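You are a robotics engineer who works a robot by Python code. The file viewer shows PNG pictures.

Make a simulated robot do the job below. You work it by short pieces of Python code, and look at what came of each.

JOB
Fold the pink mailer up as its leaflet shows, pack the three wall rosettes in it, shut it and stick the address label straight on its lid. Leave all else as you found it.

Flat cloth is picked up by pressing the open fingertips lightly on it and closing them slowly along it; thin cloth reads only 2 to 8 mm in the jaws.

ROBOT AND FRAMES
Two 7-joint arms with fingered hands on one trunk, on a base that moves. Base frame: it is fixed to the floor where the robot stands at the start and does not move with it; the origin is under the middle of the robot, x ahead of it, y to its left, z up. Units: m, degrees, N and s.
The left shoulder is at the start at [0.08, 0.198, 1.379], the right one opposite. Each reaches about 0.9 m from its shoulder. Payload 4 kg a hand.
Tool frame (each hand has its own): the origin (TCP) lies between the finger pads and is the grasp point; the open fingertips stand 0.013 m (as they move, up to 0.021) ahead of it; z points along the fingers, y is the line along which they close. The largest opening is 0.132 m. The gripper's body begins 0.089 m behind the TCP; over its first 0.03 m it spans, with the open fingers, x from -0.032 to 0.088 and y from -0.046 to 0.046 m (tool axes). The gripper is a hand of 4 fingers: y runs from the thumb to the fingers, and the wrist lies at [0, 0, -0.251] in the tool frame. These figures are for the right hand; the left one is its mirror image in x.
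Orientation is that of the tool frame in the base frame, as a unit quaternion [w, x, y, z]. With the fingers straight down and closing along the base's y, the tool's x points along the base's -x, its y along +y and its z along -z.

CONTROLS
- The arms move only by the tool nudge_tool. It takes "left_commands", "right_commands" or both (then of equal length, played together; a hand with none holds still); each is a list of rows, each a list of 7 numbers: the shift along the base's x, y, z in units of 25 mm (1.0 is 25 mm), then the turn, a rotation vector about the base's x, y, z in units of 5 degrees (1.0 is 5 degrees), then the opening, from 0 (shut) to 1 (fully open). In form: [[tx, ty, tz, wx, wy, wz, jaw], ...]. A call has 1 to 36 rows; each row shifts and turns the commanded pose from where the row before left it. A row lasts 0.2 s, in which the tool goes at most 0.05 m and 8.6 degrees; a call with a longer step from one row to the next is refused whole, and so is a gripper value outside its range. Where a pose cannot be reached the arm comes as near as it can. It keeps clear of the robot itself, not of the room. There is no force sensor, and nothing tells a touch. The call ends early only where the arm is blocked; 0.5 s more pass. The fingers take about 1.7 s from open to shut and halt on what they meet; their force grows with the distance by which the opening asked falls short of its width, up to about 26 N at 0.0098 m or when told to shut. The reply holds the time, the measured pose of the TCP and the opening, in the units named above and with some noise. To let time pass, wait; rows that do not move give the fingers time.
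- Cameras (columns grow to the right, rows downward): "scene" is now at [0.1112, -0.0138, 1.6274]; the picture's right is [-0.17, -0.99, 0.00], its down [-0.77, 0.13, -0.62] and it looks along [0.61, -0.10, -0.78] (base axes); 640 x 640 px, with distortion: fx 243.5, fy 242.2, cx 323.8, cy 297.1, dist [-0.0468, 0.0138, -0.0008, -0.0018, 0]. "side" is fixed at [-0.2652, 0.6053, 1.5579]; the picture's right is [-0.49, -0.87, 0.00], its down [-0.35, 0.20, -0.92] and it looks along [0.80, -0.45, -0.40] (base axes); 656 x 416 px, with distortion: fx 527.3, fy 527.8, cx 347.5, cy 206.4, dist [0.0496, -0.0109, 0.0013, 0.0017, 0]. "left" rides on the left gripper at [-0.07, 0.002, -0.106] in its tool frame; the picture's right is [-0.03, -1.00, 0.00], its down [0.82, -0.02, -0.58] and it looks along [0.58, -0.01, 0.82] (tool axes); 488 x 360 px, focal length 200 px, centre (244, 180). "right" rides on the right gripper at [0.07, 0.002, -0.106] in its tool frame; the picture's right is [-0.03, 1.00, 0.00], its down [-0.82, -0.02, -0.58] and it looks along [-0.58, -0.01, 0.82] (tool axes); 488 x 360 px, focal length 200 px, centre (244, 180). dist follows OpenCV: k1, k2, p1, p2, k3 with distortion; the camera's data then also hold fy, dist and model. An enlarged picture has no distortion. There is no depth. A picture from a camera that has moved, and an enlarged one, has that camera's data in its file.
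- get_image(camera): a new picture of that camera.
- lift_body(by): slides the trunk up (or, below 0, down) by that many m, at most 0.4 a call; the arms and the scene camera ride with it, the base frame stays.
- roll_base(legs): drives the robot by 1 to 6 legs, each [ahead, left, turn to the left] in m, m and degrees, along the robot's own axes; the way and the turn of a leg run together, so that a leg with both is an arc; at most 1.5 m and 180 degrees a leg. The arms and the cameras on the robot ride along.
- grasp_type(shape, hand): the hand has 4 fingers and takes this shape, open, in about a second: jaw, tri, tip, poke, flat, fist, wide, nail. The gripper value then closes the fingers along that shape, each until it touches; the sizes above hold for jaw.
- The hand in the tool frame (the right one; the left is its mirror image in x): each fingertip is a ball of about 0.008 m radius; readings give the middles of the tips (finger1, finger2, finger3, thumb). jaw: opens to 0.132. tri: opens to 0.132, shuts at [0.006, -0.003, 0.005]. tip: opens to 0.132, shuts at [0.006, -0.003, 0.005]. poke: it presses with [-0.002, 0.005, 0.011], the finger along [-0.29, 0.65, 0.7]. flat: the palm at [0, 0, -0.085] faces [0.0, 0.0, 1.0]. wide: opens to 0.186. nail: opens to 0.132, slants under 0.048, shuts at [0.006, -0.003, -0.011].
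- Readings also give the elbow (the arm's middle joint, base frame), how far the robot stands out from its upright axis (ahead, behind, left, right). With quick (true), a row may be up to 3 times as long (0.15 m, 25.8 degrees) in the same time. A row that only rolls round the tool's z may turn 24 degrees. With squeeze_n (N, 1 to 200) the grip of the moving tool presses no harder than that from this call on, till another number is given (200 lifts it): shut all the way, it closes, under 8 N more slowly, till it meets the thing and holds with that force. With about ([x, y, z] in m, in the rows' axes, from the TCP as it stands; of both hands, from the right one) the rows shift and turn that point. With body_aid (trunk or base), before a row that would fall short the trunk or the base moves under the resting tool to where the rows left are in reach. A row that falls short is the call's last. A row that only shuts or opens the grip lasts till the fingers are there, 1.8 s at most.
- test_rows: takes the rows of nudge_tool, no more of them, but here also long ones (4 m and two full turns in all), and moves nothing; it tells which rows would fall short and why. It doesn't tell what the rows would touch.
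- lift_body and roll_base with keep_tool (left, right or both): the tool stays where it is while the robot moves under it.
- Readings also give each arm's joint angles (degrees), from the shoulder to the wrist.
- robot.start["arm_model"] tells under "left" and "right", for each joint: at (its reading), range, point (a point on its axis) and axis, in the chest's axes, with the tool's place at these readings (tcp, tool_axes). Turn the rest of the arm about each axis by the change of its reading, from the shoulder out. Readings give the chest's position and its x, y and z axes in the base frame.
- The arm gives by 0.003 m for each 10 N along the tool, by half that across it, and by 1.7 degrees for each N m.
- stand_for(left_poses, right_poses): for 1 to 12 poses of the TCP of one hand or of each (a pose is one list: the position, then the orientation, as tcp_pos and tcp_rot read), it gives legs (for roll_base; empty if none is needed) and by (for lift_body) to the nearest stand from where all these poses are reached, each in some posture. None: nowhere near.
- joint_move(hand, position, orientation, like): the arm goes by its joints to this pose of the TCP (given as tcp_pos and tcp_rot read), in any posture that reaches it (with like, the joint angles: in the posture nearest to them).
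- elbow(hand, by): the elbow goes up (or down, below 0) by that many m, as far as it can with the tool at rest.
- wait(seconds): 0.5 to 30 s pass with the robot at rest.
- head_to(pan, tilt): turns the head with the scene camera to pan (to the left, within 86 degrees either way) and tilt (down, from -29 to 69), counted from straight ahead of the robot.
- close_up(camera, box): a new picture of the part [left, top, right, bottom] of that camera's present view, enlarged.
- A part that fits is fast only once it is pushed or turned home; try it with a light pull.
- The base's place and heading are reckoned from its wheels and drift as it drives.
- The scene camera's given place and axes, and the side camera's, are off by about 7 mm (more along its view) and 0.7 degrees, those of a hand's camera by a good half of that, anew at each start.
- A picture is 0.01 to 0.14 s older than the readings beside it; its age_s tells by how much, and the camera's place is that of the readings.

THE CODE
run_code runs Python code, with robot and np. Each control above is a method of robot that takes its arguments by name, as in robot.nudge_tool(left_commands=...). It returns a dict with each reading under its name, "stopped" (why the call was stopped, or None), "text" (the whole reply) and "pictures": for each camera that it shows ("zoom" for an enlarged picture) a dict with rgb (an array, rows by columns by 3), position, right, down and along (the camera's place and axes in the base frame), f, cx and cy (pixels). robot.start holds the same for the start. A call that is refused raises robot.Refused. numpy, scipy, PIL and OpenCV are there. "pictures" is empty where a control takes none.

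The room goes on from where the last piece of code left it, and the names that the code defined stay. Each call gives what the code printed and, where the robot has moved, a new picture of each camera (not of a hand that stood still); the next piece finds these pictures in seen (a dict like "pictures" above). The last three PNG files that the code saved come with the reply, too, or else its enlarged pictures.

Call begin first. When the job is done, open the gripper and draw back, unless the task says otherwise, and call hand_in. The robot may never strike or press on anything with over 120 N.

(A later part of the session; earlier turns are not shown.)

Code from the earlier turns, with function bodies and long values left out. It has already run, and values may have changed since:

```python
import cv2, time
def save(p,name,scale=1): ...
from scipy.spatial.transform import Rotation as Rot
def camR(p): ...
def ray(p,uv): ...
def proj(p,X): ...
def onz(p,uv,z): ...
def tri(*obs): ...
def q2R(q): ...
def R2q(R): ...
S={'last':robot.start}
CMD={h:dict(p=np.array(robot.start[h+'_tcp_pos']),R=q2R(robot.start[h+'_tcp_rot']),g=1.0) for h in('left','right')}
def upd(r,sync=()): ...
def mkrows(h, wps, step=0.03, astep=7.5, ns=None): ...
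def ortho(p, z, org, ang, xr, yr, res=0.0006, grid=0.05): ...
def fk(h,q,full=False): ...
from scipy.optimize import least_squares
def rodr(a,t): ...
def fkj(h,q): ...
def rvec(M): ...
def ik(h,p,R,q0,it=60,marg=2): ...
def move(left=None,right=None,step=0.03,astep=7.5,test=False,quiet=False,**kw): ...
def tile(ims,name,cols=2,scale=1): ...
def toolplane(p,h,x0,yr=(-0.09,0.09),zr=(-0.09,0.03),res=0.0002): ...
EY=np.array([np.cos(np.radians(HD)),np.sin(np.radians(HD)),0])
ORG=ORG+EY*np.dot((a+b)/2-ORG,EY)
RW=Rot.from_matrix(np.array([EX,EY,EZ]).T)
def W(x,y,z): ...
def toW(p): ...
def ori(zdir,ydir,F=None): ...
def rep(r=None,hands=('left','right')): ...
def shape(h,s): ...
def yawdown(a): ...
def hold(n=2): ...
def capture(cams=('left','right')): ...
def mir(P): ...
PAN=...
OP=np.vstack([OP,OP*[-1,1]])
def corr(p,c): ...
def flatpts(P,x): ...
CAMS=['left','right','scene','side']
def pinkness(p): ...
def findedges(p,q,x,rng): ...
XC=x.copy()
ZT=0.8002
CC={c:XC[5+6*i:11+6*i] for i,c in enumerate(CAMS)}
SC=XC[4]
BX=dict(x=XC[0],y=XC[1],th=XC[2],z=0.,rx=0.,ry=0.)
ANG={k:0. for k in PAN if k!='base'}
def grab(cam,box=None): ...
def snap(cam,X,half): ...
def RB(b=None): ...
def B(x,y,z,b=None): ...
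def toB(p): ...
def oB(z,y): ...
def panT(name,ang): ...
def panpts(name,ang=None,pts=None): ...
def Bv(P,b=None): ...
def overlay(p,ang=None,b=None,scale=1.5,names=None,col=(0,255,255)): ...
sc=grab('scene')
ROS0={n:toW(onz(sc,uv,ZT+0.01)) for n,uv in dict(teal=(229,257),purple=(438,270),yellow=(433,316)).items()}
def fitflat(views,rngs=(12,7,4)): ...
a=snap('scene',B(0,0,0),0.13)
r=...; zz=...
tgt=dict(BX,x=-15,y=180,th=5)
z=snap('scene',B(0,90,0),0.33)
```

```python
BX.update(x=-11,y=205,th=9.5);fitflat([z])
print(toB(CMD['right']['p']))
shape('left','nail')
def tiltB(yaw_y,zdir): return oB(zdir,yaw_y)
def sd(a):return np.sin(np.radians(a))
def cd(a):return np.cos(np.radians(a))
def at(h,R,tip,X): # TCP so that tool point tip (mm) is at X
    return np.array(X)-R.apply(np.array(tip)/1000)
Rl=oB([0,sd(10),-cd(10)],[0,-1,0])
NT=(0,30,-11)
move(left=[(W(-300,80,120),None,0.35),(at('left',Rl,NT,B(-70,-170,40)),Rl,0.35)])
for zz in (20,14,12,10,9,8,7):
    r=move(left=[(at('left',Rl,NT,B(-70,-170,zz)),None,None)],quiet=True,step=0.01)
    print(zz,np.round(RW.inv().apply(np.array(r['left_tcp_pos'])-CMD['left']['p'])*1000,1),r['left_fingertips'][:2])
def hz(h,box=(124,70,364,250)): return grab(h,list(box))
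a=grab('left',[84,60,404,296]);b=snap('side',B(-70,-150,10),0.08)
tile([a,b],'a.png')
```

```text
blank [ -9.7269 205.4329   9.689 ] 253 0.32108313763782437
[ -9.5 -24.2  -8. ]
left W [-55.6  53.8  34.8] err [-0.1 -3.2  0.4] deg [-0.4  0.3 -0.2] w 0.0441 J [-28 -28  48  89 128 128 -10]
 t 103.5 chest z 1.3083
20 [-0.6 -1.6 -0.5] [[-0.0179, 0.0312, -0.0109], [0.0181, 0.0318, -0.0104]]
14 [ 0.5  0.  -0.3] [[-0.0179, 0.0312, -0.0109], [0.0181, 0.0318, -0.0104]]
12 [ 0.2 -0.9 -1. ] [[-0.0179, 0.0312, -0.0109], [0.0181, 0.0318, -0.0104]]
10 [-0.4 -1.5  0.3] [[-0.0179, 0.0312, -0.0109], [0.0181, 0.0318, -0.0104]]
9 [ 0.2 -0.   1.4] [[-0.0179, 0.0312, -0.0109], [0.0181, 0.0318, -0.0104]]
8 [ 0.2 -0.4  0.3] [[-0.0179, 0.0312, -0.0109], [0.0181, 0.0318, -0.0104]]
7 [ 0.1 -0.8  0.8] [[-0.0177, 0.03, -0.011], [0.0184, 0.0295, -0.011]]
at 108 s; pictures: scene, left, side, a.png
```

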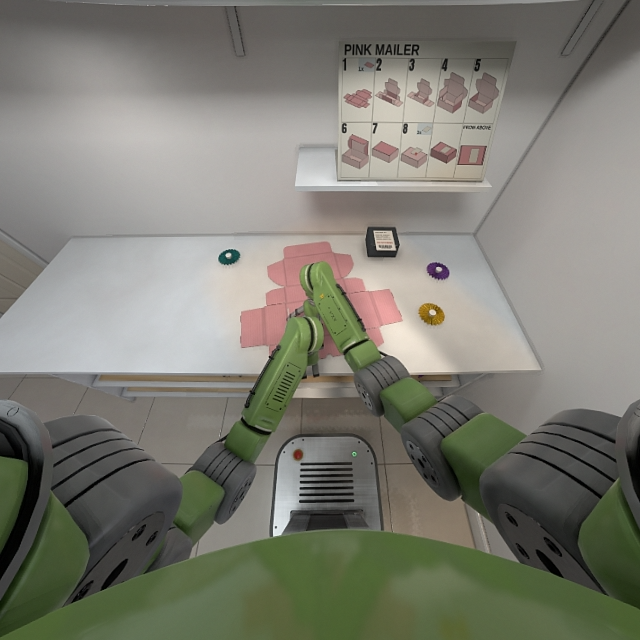

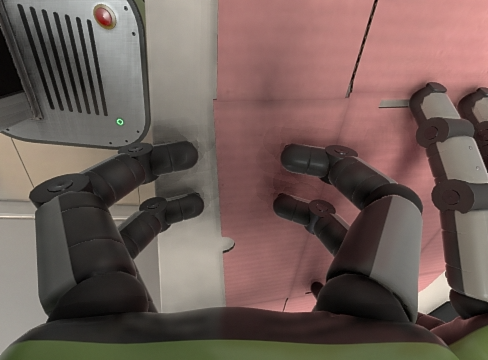

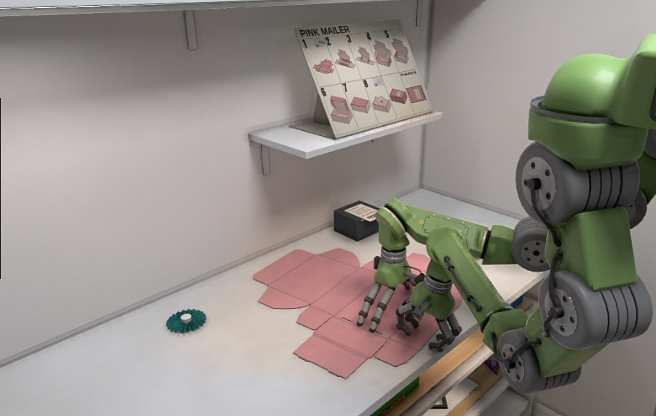

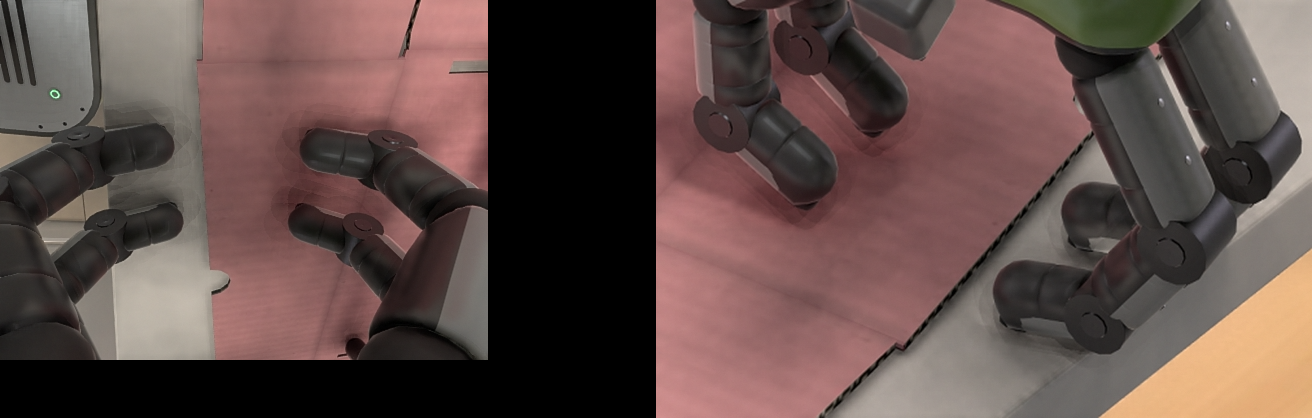

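```python
ims=[]
for (yy,zz) in ((-170,6),(-158,6),(-154,6),(-150,6)):
    r=move(left=[(at('left',Rl,NT,B(-70,yy,zz)),None,None)],quiet=True,step=0.003)
    print(yy,zz,np.round(RB().inv().apply(np.array(r['left_tcp_pos'])-CMD['left']['p'])*1000,1),r['left_fingertips'][:2])
    ims.append(snap('side',B(-85,-152,10),0.045))
tile(ims,'a.png')
```

```text
-170 6 [ 0.  -0.3  1.9] [[-0.0182, 0.0313, -0.0106], [0.0178, 0.0308, -0.011]]
-158 6 [ 0.8 -1.8  2.2] [[-0.0176, 0.0311, -0.0099], [0.0174, 0.0311, -0.0113]]
-154 6 [-0.  -3.1  1.8] [[-0.0181, 0.0321, -0.0096], [0.0182, 0.0318, -0.0096]]
-150 6 [-1.1 -2.6  0.9] [[-0.0182, 0.0325, -0.0114], [0.0177, 0.0312, -0.0116]]
at 112 s; pictures: scene, left, side, a.png
```

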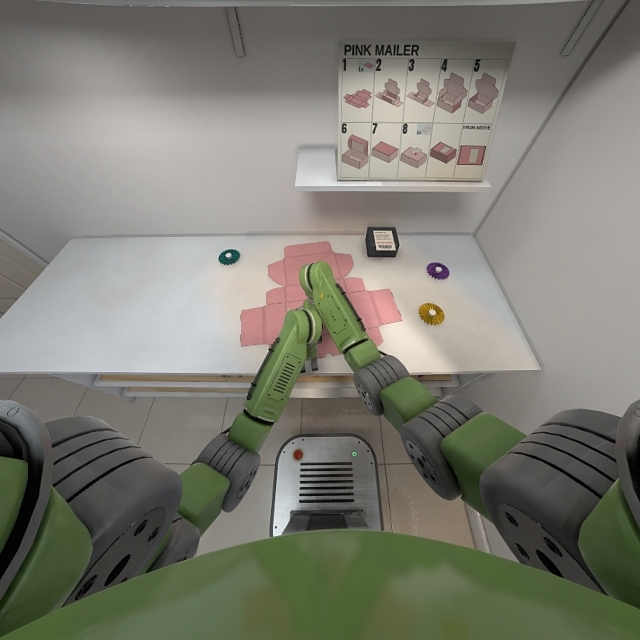

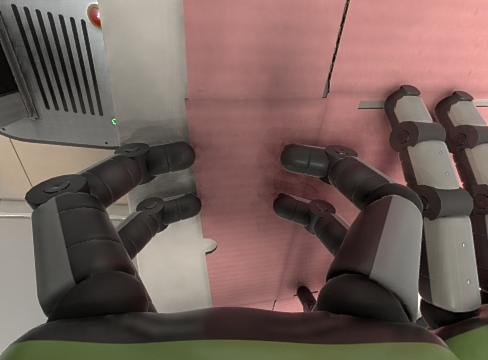

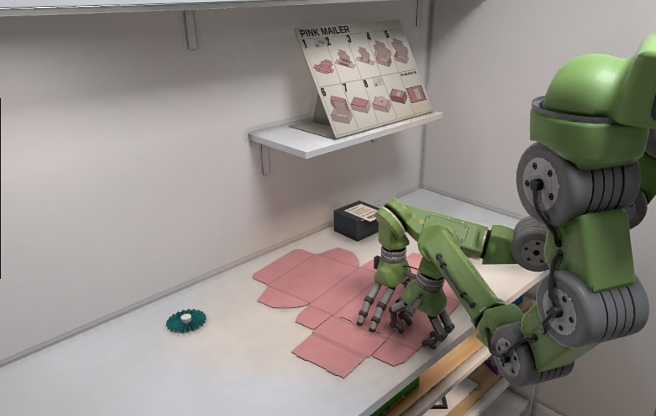

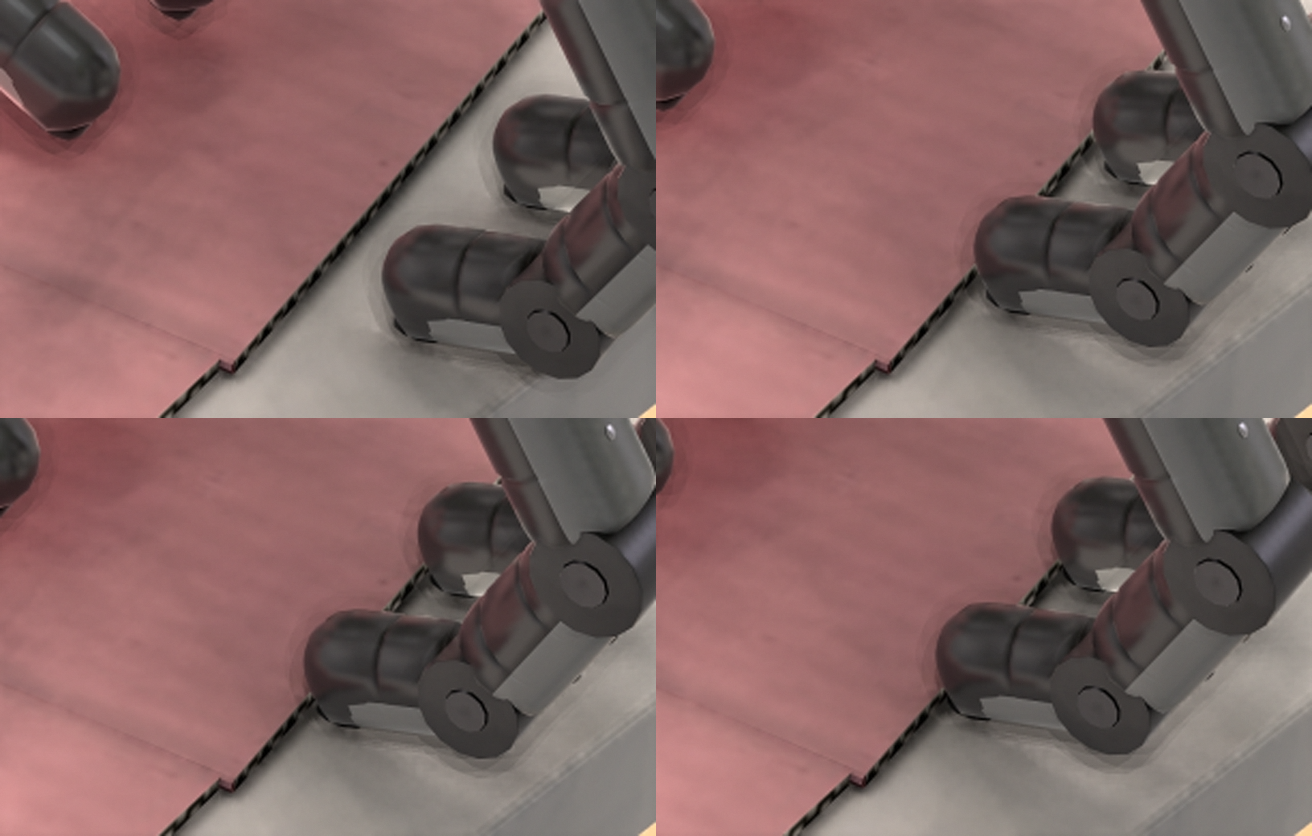

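```python
ims=[]
def arcF(a,r,off): # point at radius r along front wall turned by a, off = distance on its inner(+)/outer(-) side
    return (-75.9-r*cd(a)+off*sd(a), 1+r*sd(a)+off*cd(a))
for a in (5,12,20,30):
    ey,ez=arcF(a,75.8,0)
    yy=ey+2+a*0.05;zz=ez+6
    r=move(left=[(at('left',Rl,NT,B(-70,yy,zz)),None,None)],quiet=True,step=0.003)
    print(yy,zz,np.round(RB().inv().apply(np.array(r['left_tcp_pos'])-CMD['left']['p'])*1000,1),r['left_fingertips'][:2])
    ims.append(snap('side',B(-85,-152,25),0.07))
tile(ims,'a.png')
```

```text
-149.1615581153543 13.606405300272488 [-0.5 -1.1 -1.6] [[-0.0178, 0.0309, -0.01], [0.0177, 0.0313, -0.0102]]
-147.4435881356225 22.75970616398616 [-0.6  1.  -0.4] [[-0.0177, 0.0309, -0.0109], [0.0175, 0.0308, -0.0108]]
-144.12870065557186 32.925126864085684 [-0.2  1.5 -1.3] [[-0.0177, 0.0309, -0.0109], [0.0175, 0.0308, -0.0108]]
-138.04472560686045 44.89999999999999 [-0.6 -1.8 -3.4] [[-0.0177, 0.0309, -0.0109], [0.0175, 0.0308, -0.0108]]
at 117 s; pictures: scene, left, side, a.png
```

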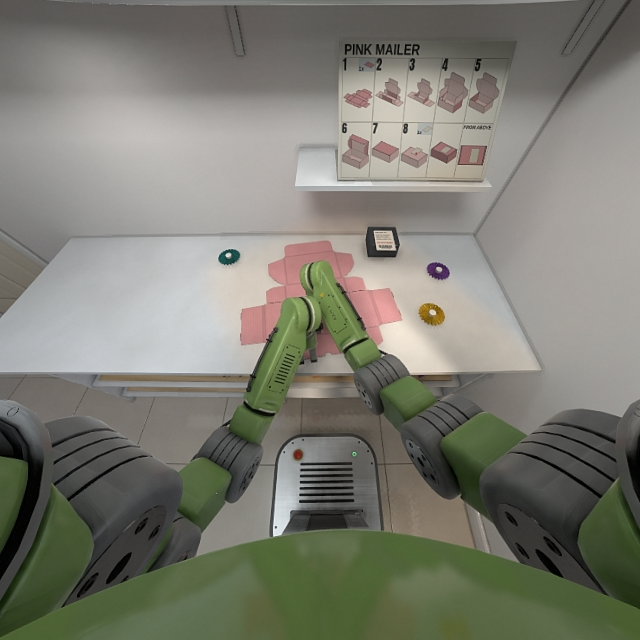

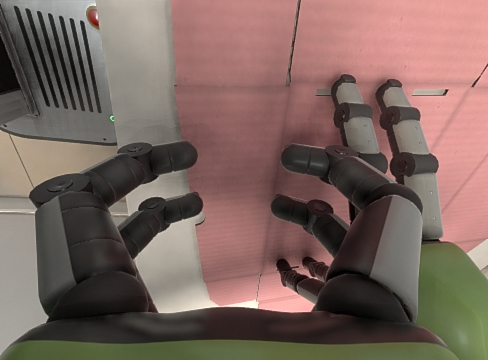

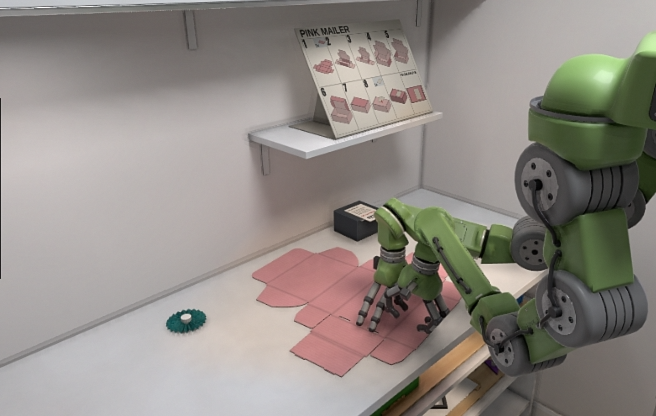

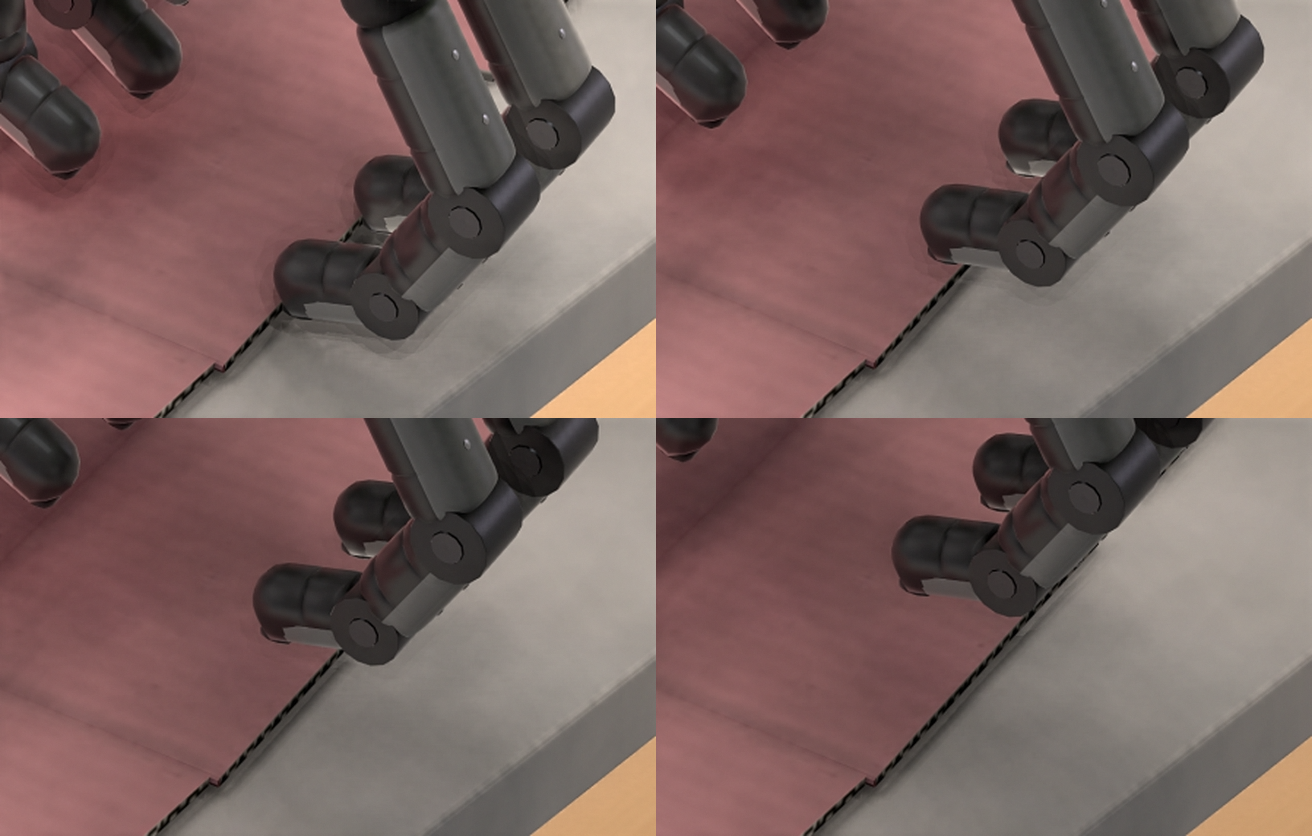

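```python
move(left=[(at('left',Rl,NT,B(-70,-180,45)),None,None),(at('left',Rl,NT,B(-70,-180,12)),None,None)])
z=snap('scene',B(0,90,0),0.33);fitflat([z])
b=snap('side',B(-120,-140,10),0.08)
a=grab('left',[84,20,404,256])
tile([overlay(b,names=['front','eFL','sideL']),overlay(a,names=['front','eFL','sideL'],scale=2)],'a.png',1)
```

```text
left W [-54.8  47.4   5.8] err [-1.1  0.2 -0.6] deg [-0.4  0.3 -0.3] w 0.0445 J [-29 -27  43  89 133 120  -4]
 t 118.3 chest z 1.3132
blank [-10.5966 212.5268   8.9713] 228 0.3398584646967084
at 118 s; pictures: scene, left, side, a.png
```

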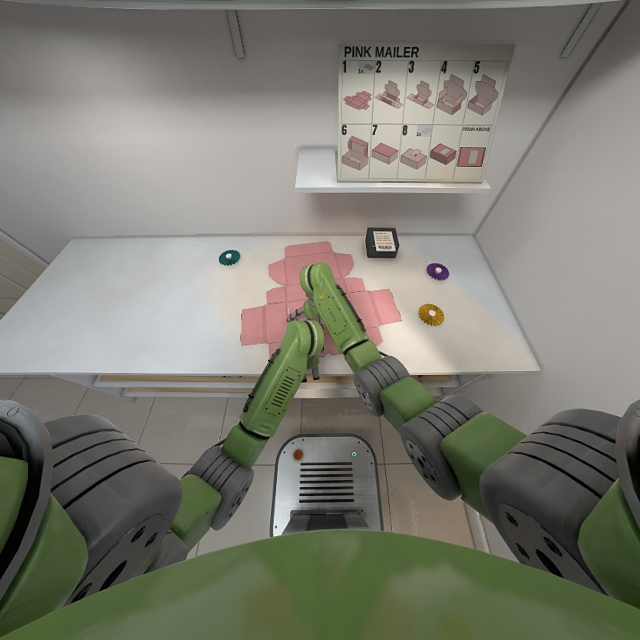

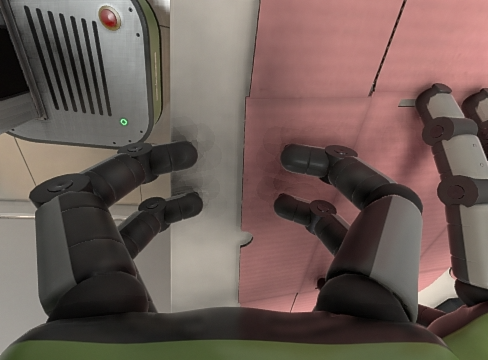

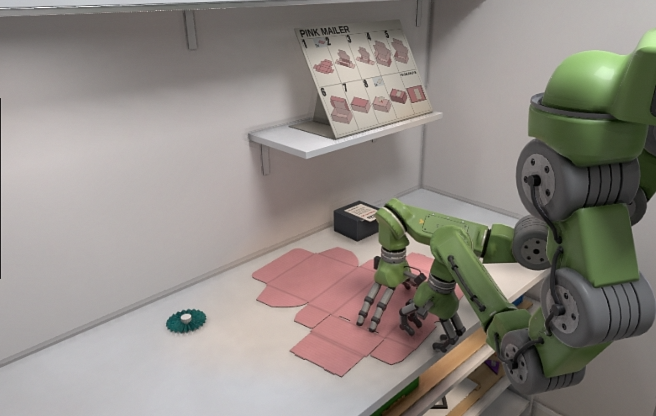

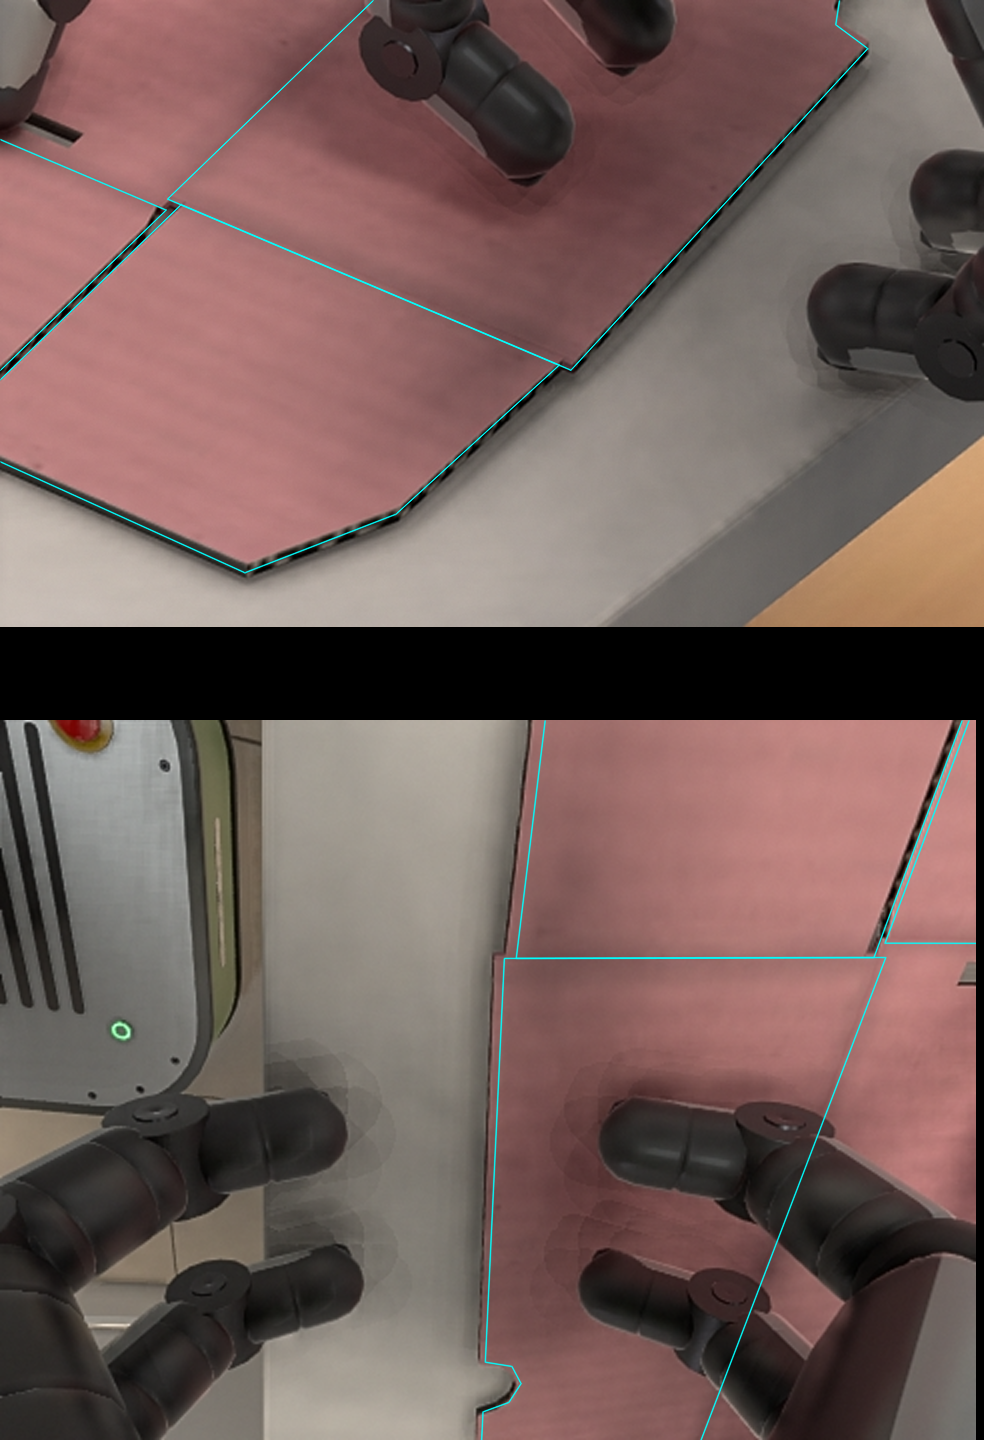

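```python
move(left=[(at('left',Rl,NT,B(-70,-180,60)),None,None),(W(-260,120,90),None,None)],right=[(CMD['right']['p']+[0,0,0.06],None,None),(W(200,200,90),None,None)])
shape('left','jaw');shape('right','jaw')
r=robot.lift_body(by=-0.04,keep_tool='both');upd(r);rep()
z=snap('scene',B(0,90,0),0.33);fitflat([z])
Rp=ori([0,sd(15),-cd(15)],[0,-1,0])
move(left=[(B(-240,95,40),Rp,0)],right=[(B(240,95,40),Rp,0)])
for zz in (20,17,15,14,13):
    r=move(left=[(B(-240,95,zz),None,None)],right=[(B(240,95,zz),None,None)],quiet=True,step=0.01)
    print(zz,[np.round(RW.inv().apply(np.array(r[h+'_tcp_pos'])-CMD[h]['p'])*1000,1) for h in('left','right')])
def err(h): return np.round(RW.inv().apply(np.array(S['last'][h+'_tcp_pos'])-CMD[h]['p'])*1000,1)
```

```text
left W [-257.6  118.5   91. ] err [ 2.4 -1.5  1. ] deg [-0.4  0.2 -0.3] w 0.0445 J [ 10 -25  59  81 130 134 -50]
right W [200.  201.2  89.9] err [ 0.   1.2 -0.1] deg [ 0.1 -0.1 -0. ] w 0.1851 J [  0   8  38  68 118 149  24]
 t 120.8 chest z 1.3125
left W [-257.9  119.    91.2] err [ 2.1 -1.   1.2] deg [-0.3  0.4 -0.2] w 0.1306 J [ 10 -24  60  83 127 139 -53]
right W [198.9 199.7  91.2] err [-1.1 -0.3  1.2] deg [ 0.1 -0.2 -0. ] w 0.132 J [ -1   8  39  68 113 156  18]
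 t 125.1 chest z 1.2965
blank [-10.539  212.0977   8.9877] 198 0.2615731781720454
left W [-261.8  265.    39.7] err [ 0.7 -3.4 -0.3] deg [-0.5  0.2  0.1] w 0.0396 J [  8   7  37  62 146 112 -44]
right W [209.9 343.2  41.1] err [-1.8 -0.2  1.1] deg [0.3 0.  0.1] w 0.0423 J [  1  30  18  53 148 103 -33]
 t 128.7 chest z 1.2963
20 [array([-0.2, -1.6, -0.1]), array([-1.4, -1.4,  0.2])]
17 [array([ 0.2, -2.1, -0.2]), array([-1.3, -0.3,  0. ])]
15 [array([ 0.1, -1.7,  0.6]), array([-2.5, -0.1, -0.9])]
14 [array([ 0.2, -0.7,  0. ]), array([-0.5, -0.1,  0.2])]
13 [array([ 0.1, -0.9,  0.8]), array([-2.1, -1.4,  0.7])]
at 132 s; pictures: scene, right, left, side, 195_zoom.png
```

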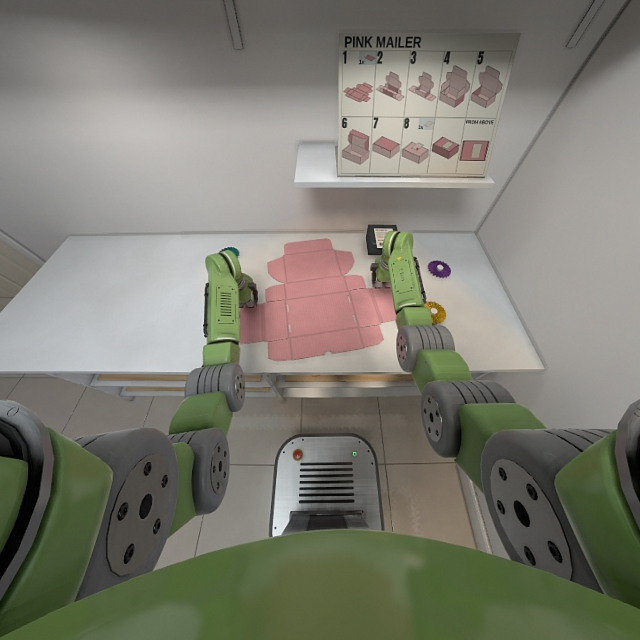

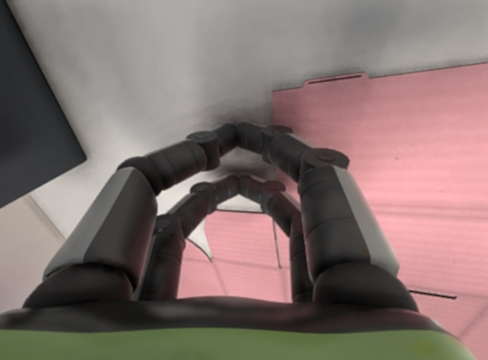

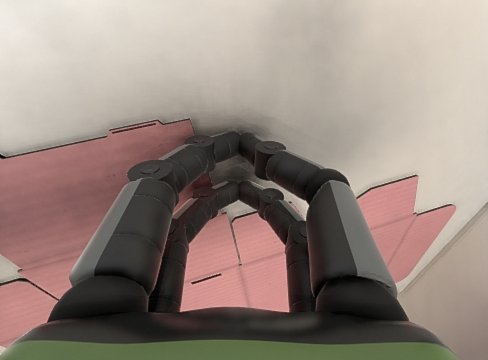

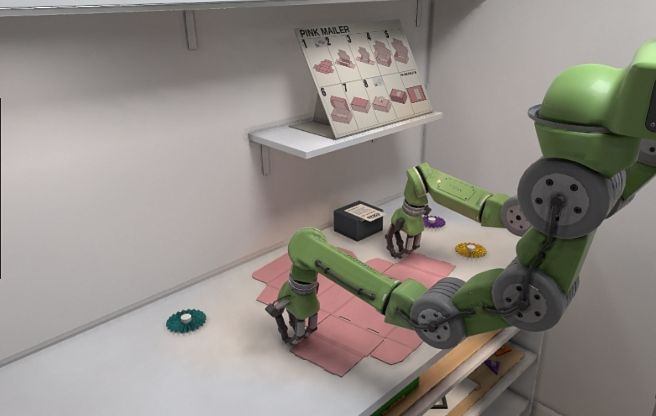

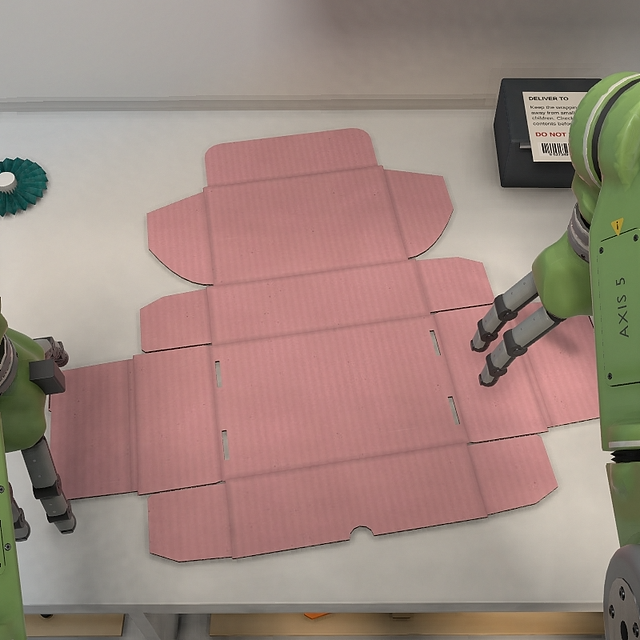

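```python
move(left=[(B(-240,95,12),None,None)],right=[(B(240,95,12),None,None)],quiet=True)
tgt=dict(BX,x=-15,y=140,th=0)
move(left=[(B(-240,81,12,tgt),None,None)],right=[(B(240,81,12,tgt),None,None)],step=0.008)
z=snap('scene',B(0,60,0,tgt),0.33);save(overlay(z,b=tgt),'a.png')
```

```text
left W [-253.3  218.9   14.4] err [ 1.7 -2.1  2.4] deg [-0.5  0.2  0.1] w 0.0 J [  8  -3  38  70 146 110 -44]
right W [222.4 221.7  13.9] err [-2.6  0.7  1.9] deg [ 0.4  0.1 -0. ] w 0.0 J [  3   1  28  78 144 112 -40]
 t 136.4 chest z 1.2968
at 136 s; pictures: scene, right, left, side, a.png
```

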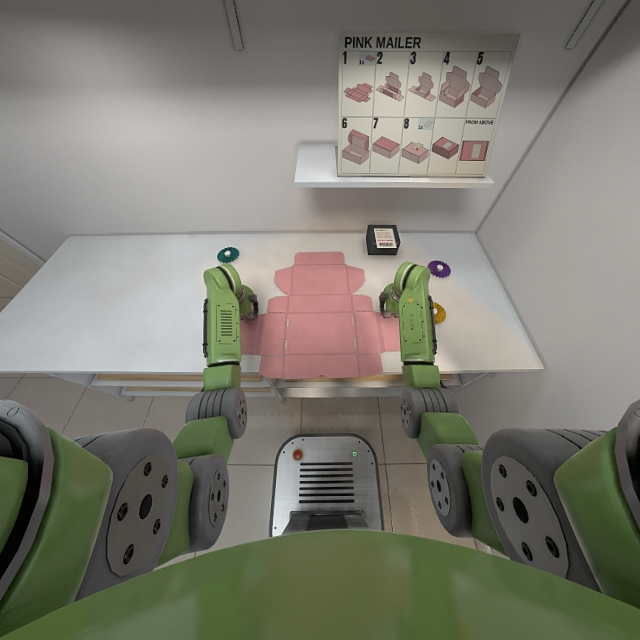

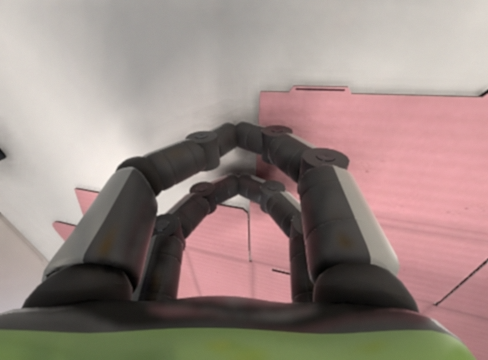

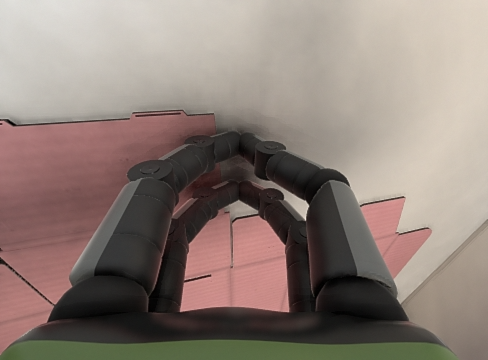

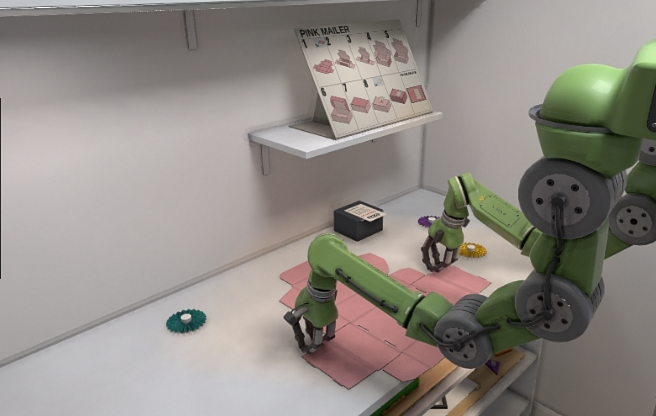

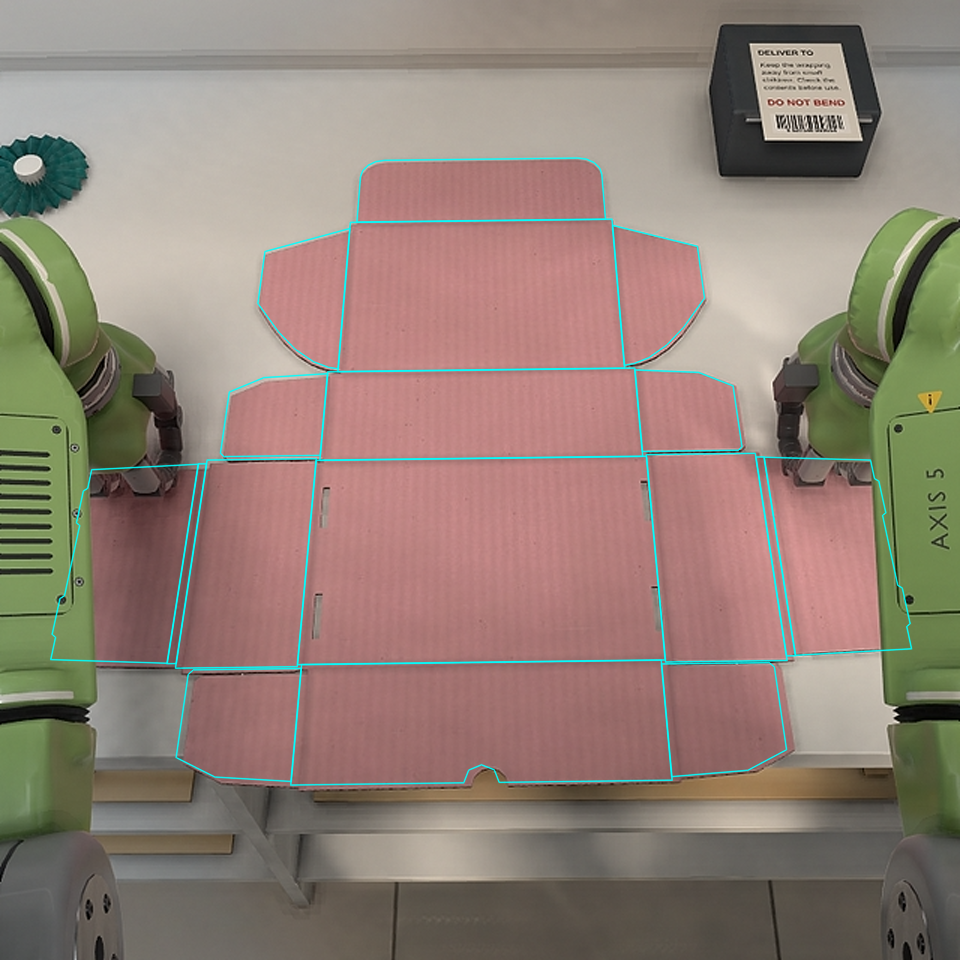

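```python
BX.update(tgt);fitflat([z])
tgt=dict(BX,y=BX['y']-40)
move(left=[(CMD['left']['p']-EY*0.04,None,None)],right=[(CMD['right']['p']-EY*0.04,None,None)],step=0.008,quiet=True)
BX.update(tgt)
move(left=[(B(-240,90,40),None,None),(B(-260,60,90),None,None)],right=[(B(240,90,40),None,None),(B(260,60,90),None,None)])
z=snap('scene',B(0,60,0),0.33);fitflat([z])
def reach(h,p,R,q0=None):
    r=S['last'];C=np.array(r['chest axes']);c=np.array(r['chest position'])
    q,ok=ik(h,C@(np.array(p)-c),C@R.as_matrix(),r[h+'_joint angles'] if q0 is None else q0)
    return ok,np.round(q)
for t in (20,30,40):
    Rl=oB([0,sd(t),-cd(t)],[0,-1,0])
    for dy in (0,100):
        print(t,dy,reach('left',at('left',Rl,(0,41,5),B(-60,-145+dy,-12)),Rl))
```

```text
blank [-11.5256 137.0722   0.5896] 154 0.28693218905411805
left W [-270.6  151.8   91.1] err [ 1.5 -2.6  1.1] deg [-0.5  0.2  0.1] w 0.0 J [ 12 -19  54  83 135 131 -59]
right W [245.8 159.5  89.9] err [-2.1 -0.2 -0.1] deg [0.4 0.2 0. ] w 0.0 J [  7 -13  44  90 133 134 -56]
 t 139.2 chest z 1.2967
blank [-10.3443  96.3898   0.5894] 178 0.3774688689918652
20 0 (True, array([-37., -42.,  34., 112., 133., 108.,   2.]))
20 100 (True, array([-25., -26.,  36.,  97., 137., 108., -10.]))
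30 0 (True, array([-46., -45.,  28., 118., 129.,  96.,  17.]))
30 100 (True, array([-29., -31.,  31., 105., 137.,  95.,   1.]))
40 0 (True, array([-57., -46.,  22., 121., 119.,  90.,  34.]))
40 100 (True, array([-35., -35.,  25., 111., 133.,  81.,  14.]))
at 139 s; pictures: scene, right, left, side, 211_zoom.png
```

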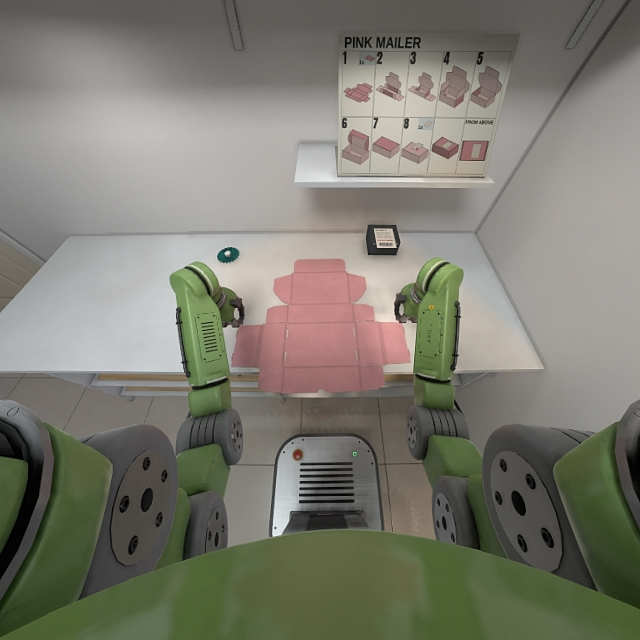

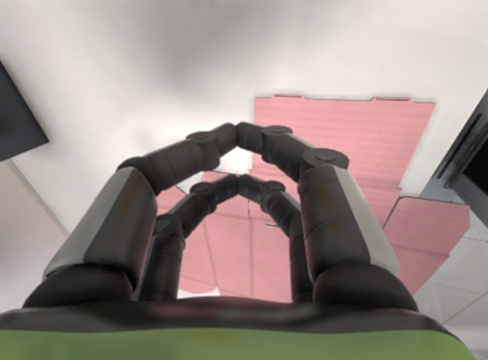

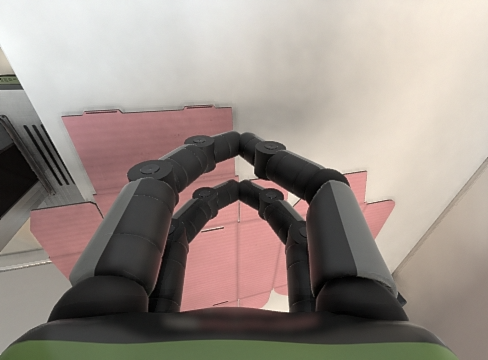

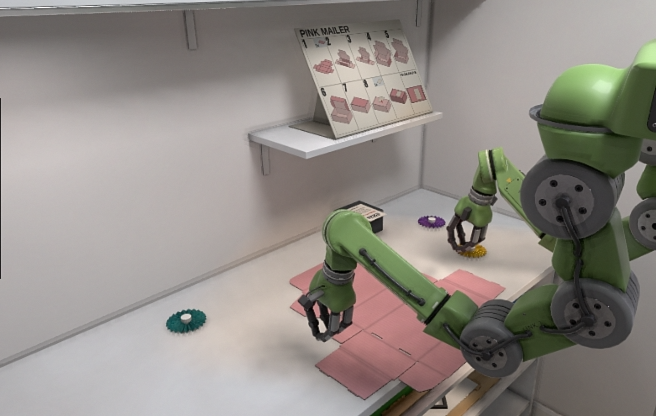

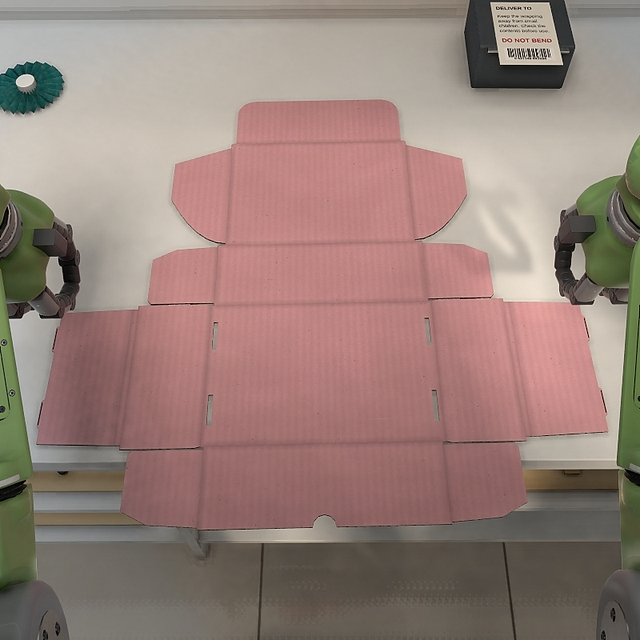

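```python
def press(h,P,z0,zmin,thr=2.5,dz=2,quiet=False):
    # P(z)-> TCP ; go down until the arm gives by thr mm
    z=z0
    r=move(**{h:[(P(z),None,None)]},quiet=True,step=0.015);e0=0
    while z>zmin:
        z-=dz;r=move(**{h:[(P(z),None,None)]},quiet=True,step=0.01);e=err(h)[2]
        if e>thr:break
    if not quiet: print('press',h,'z',z,'err',err(h))
    return z
Rh=oB([-sd(25),0,-cd(25)],[-1,0,0])
Rl=oB([0,sd(30),-cd(30)],[0,-1,0]);JT=(0,41,5)
move(right=[(B(55,25,60),Rh,0),(B(55,25,25),None,None)],left=[(B(-200,-100,90),None,0.5),(at('left',Rl,JT,B(-70,-175,30)),Rl,0.5)])
press('right',lambda z:B(55,25,z),20,8,thr=3)
move(left=[(at('left',Rl,JT,B(-70,-175,-18)),None,None),(at('left',Rl,JT,B(-70,-143,-18)),None,None)],step=0.012)
def fpath(a): y,z=arcF(a,66,-9);return at('left',Rl,JT,B(-70,y,z))
move(left=[(fpath(a),None,None) for a in range(0,46,5)])
ANG['front']=45
a=grab('left');b=snap('side',B(-50,-80,20),0.16)
tile([overlay(b,names=['front','eFL','sideL','base']),overlay(a,names=['front','eFL','sideL'],scale=2)],'a.png',1)
```

```text
left W [-78.  -48.7  58. ] err [ 0.9 -2.3  3.2] deg [-0.2  0.4 -0.2] w 0.0651 J [-53 -48  27 130 120 110  14]
right W [ 43.2 121.3  25.7] err [-1.2 -0.7  0.7] deg [-0.1 -0.2  0.2] w 0.0 J [ -8   1  20  91 155 136  55]
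 t 143.5 chest z 1.291
press right z 14 err [-1.2  1.4  4. ]
left W [-79.4 -17.9   7.5] err [-0.2 -3.5  0.7] deg [-0.4  0.5 -0.3] w 0.0651 J [-44 -42  22 122 129  98  14]
 t 147.3 chest z 1.291
left W [-79.4  -4.6  65.5] err [-0.1 -4.4 -0.6] deg [-0.   0.4 -0.3] w 0.0662 J [-41 -43  30 126 125 110   2]
 t 149.7 chest z 1.2908
at 150 s; pictures: scene, right, left, side, a.png
```

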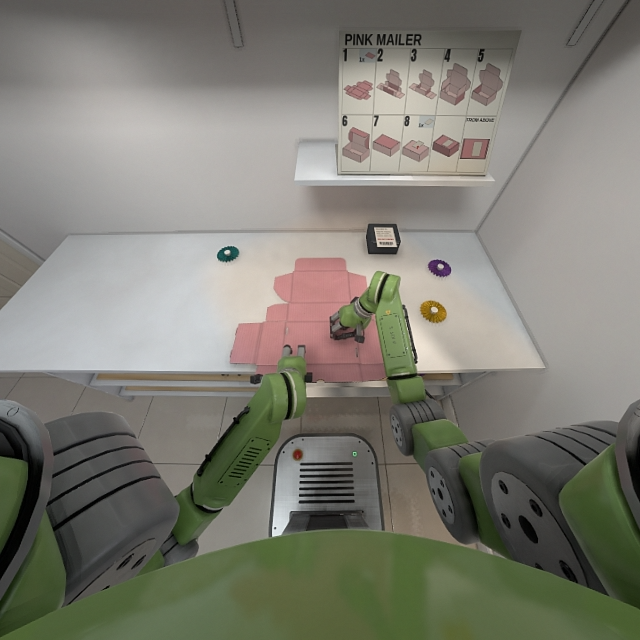

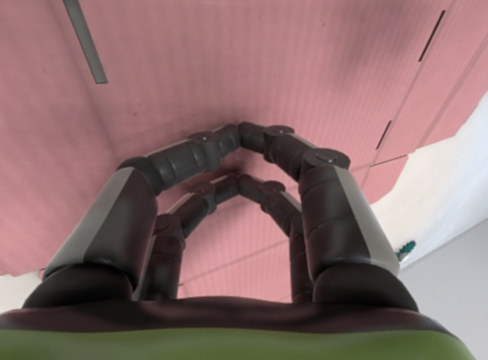

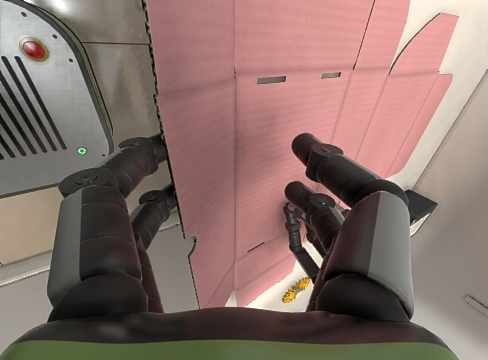

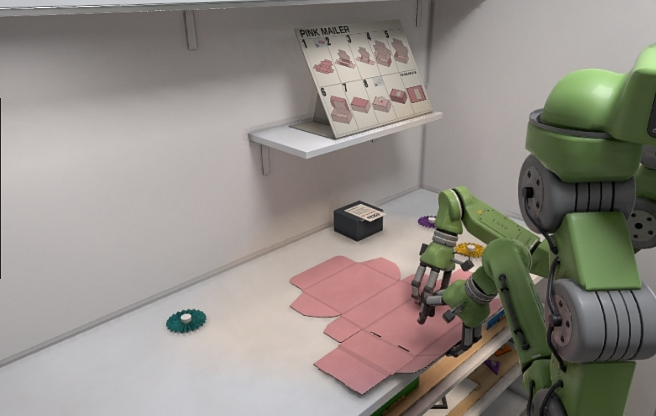

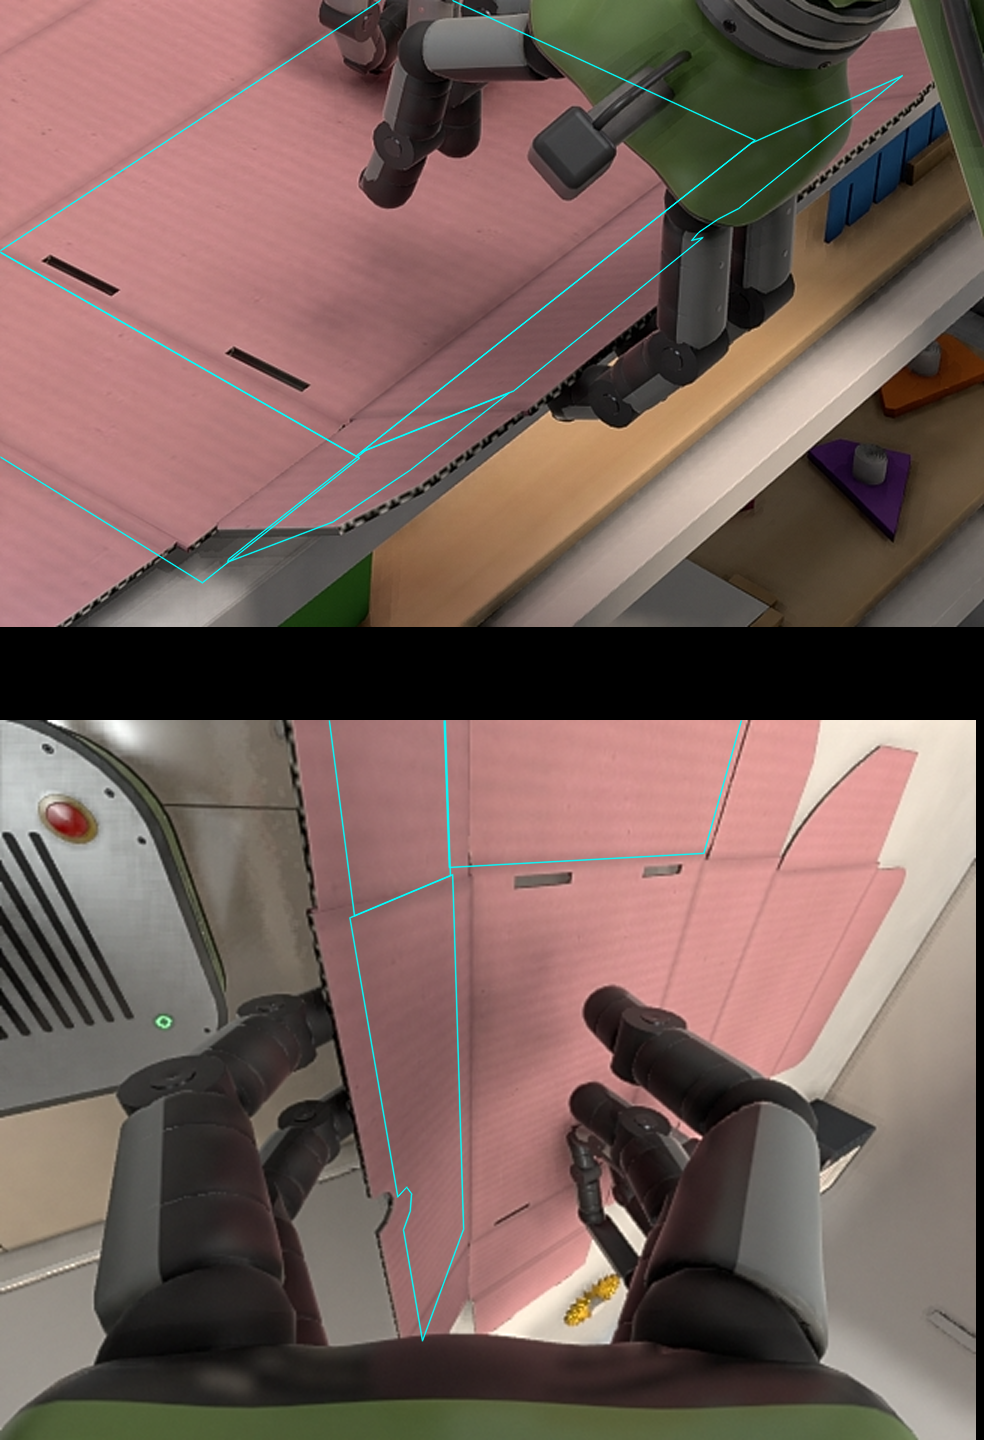

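```python
rep();print(S['last']['right_fingertips'],S['last']['left_fingertips'])
def fpath(a,r=60,dy=4): y,z=arcF(a,r,-9);return at('left',Rl,JT,B(-70,y+dy,z))
move(left=[(fpath(a),None,None) for a in range(50,86,5)])
rep();print(S['last']['right_fingertips'],S['last']['left_fingertips'])
ANG['front']=85
a=grab('left');b=snap('side',B(-50,-60,20),0.16)
i1=overlay(b,names=['front','eFL','sideL','base'],scale=1)
move(left=[(fpath(a),None,None) for a in range(80,19,-10)])
rep()
a=grab('left');b=snap('side',B(-50,-60,20),0.16)
ANG['front']=45
tile([i1,overlay(b,names=['front','eFL','sideL','base'],scale=1)],'a.png',1,1.5)
```

```text
left W [-79.4  -4.6  65.5] err [-0.1 -4.4 -0.6] deg [-0.   0.4 -0.3] w 0.0662 J [-41 -43  30 126 125 110   2]
right W [ 42.9 123.8  20.1] err [-1.5  1.8  6.1] deg [-0.2 -0.2  0.2] w 0.0 J [ -8   1  19  90 156 134  55]
 t 149.7 chest z 1.2908
[[0.0177, 0.0063, 0.0052], [-0.018, 0.004, 0.004], [-0.0185, -0.005, 0.0036], [0.0182, -0.0028, 0.0024]] [[-0.0176, 0.0423, 0.0049], [0.0182, 0.0421, 0.0048], [0.0177, -0.0416, 0.0048], [-0.0175, -0.0398, 0.0061]]
left W [-80.   38.9  84.3] err [-0.3 -3.6 -0.5] deg [-0.3  0.7 -0.4] w 0.0653 J [-33 -37  35 121 126 115  -9]
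 t 151.8 chest z 1.2908
left W [-80.   38.9  84.3] err [-0.3 -3.6 -0.5] deg [-0.3  0.7 -0.4] w 0.0653 J [-33 -37  35 121 126 115  -9]
right W [ 43.4 124.6  20.1] err [-1.   2.6  6.1] deg [ 0.1 -0.4  0.3] w 0.0 J [ -8   1  18  90 156 133  56]
 t 151.8 chest z 1.2908
[[0.0177, 0.0063, 0.0052], [-0.018, 0.004, 0.004], [-0.0185, -0.005, 0.0036], [0.0169, -0.0032, 0.0035]] [[-0.0179, 0.0395, 0.0047], [0.0182, 0.0421, 0.0048], [0.0177, -0.0416, 0.0048], [-0.0175, -0.0398, 0.0061]]
left W [-78.   -5.3  39. ] err [ 1.3 -2.7  1.1] deg [-0.2  0.4 -0.3] w 0.0648 J [-42 -42  26 124 127 104   7]
 t 153.7 chest z 1.2923
left W [-78.   -5.3  39. ] err [ 1.3 -2.7  1.1] deg [-0.2  0.4 -0.3] w 0.0648 J [-42 -42  26 124 127 104   7]
right W [ 43.6 123.2  16.4] err [-0.8  1.2  2.4] deg [-0.1 -0.3  0.2] w 0.0 J [ -8   1  18  90 157 133  56]
 t 153.7 chest z 1.2923
at 154 s; pictures: scene, right, left, side, a.png
```

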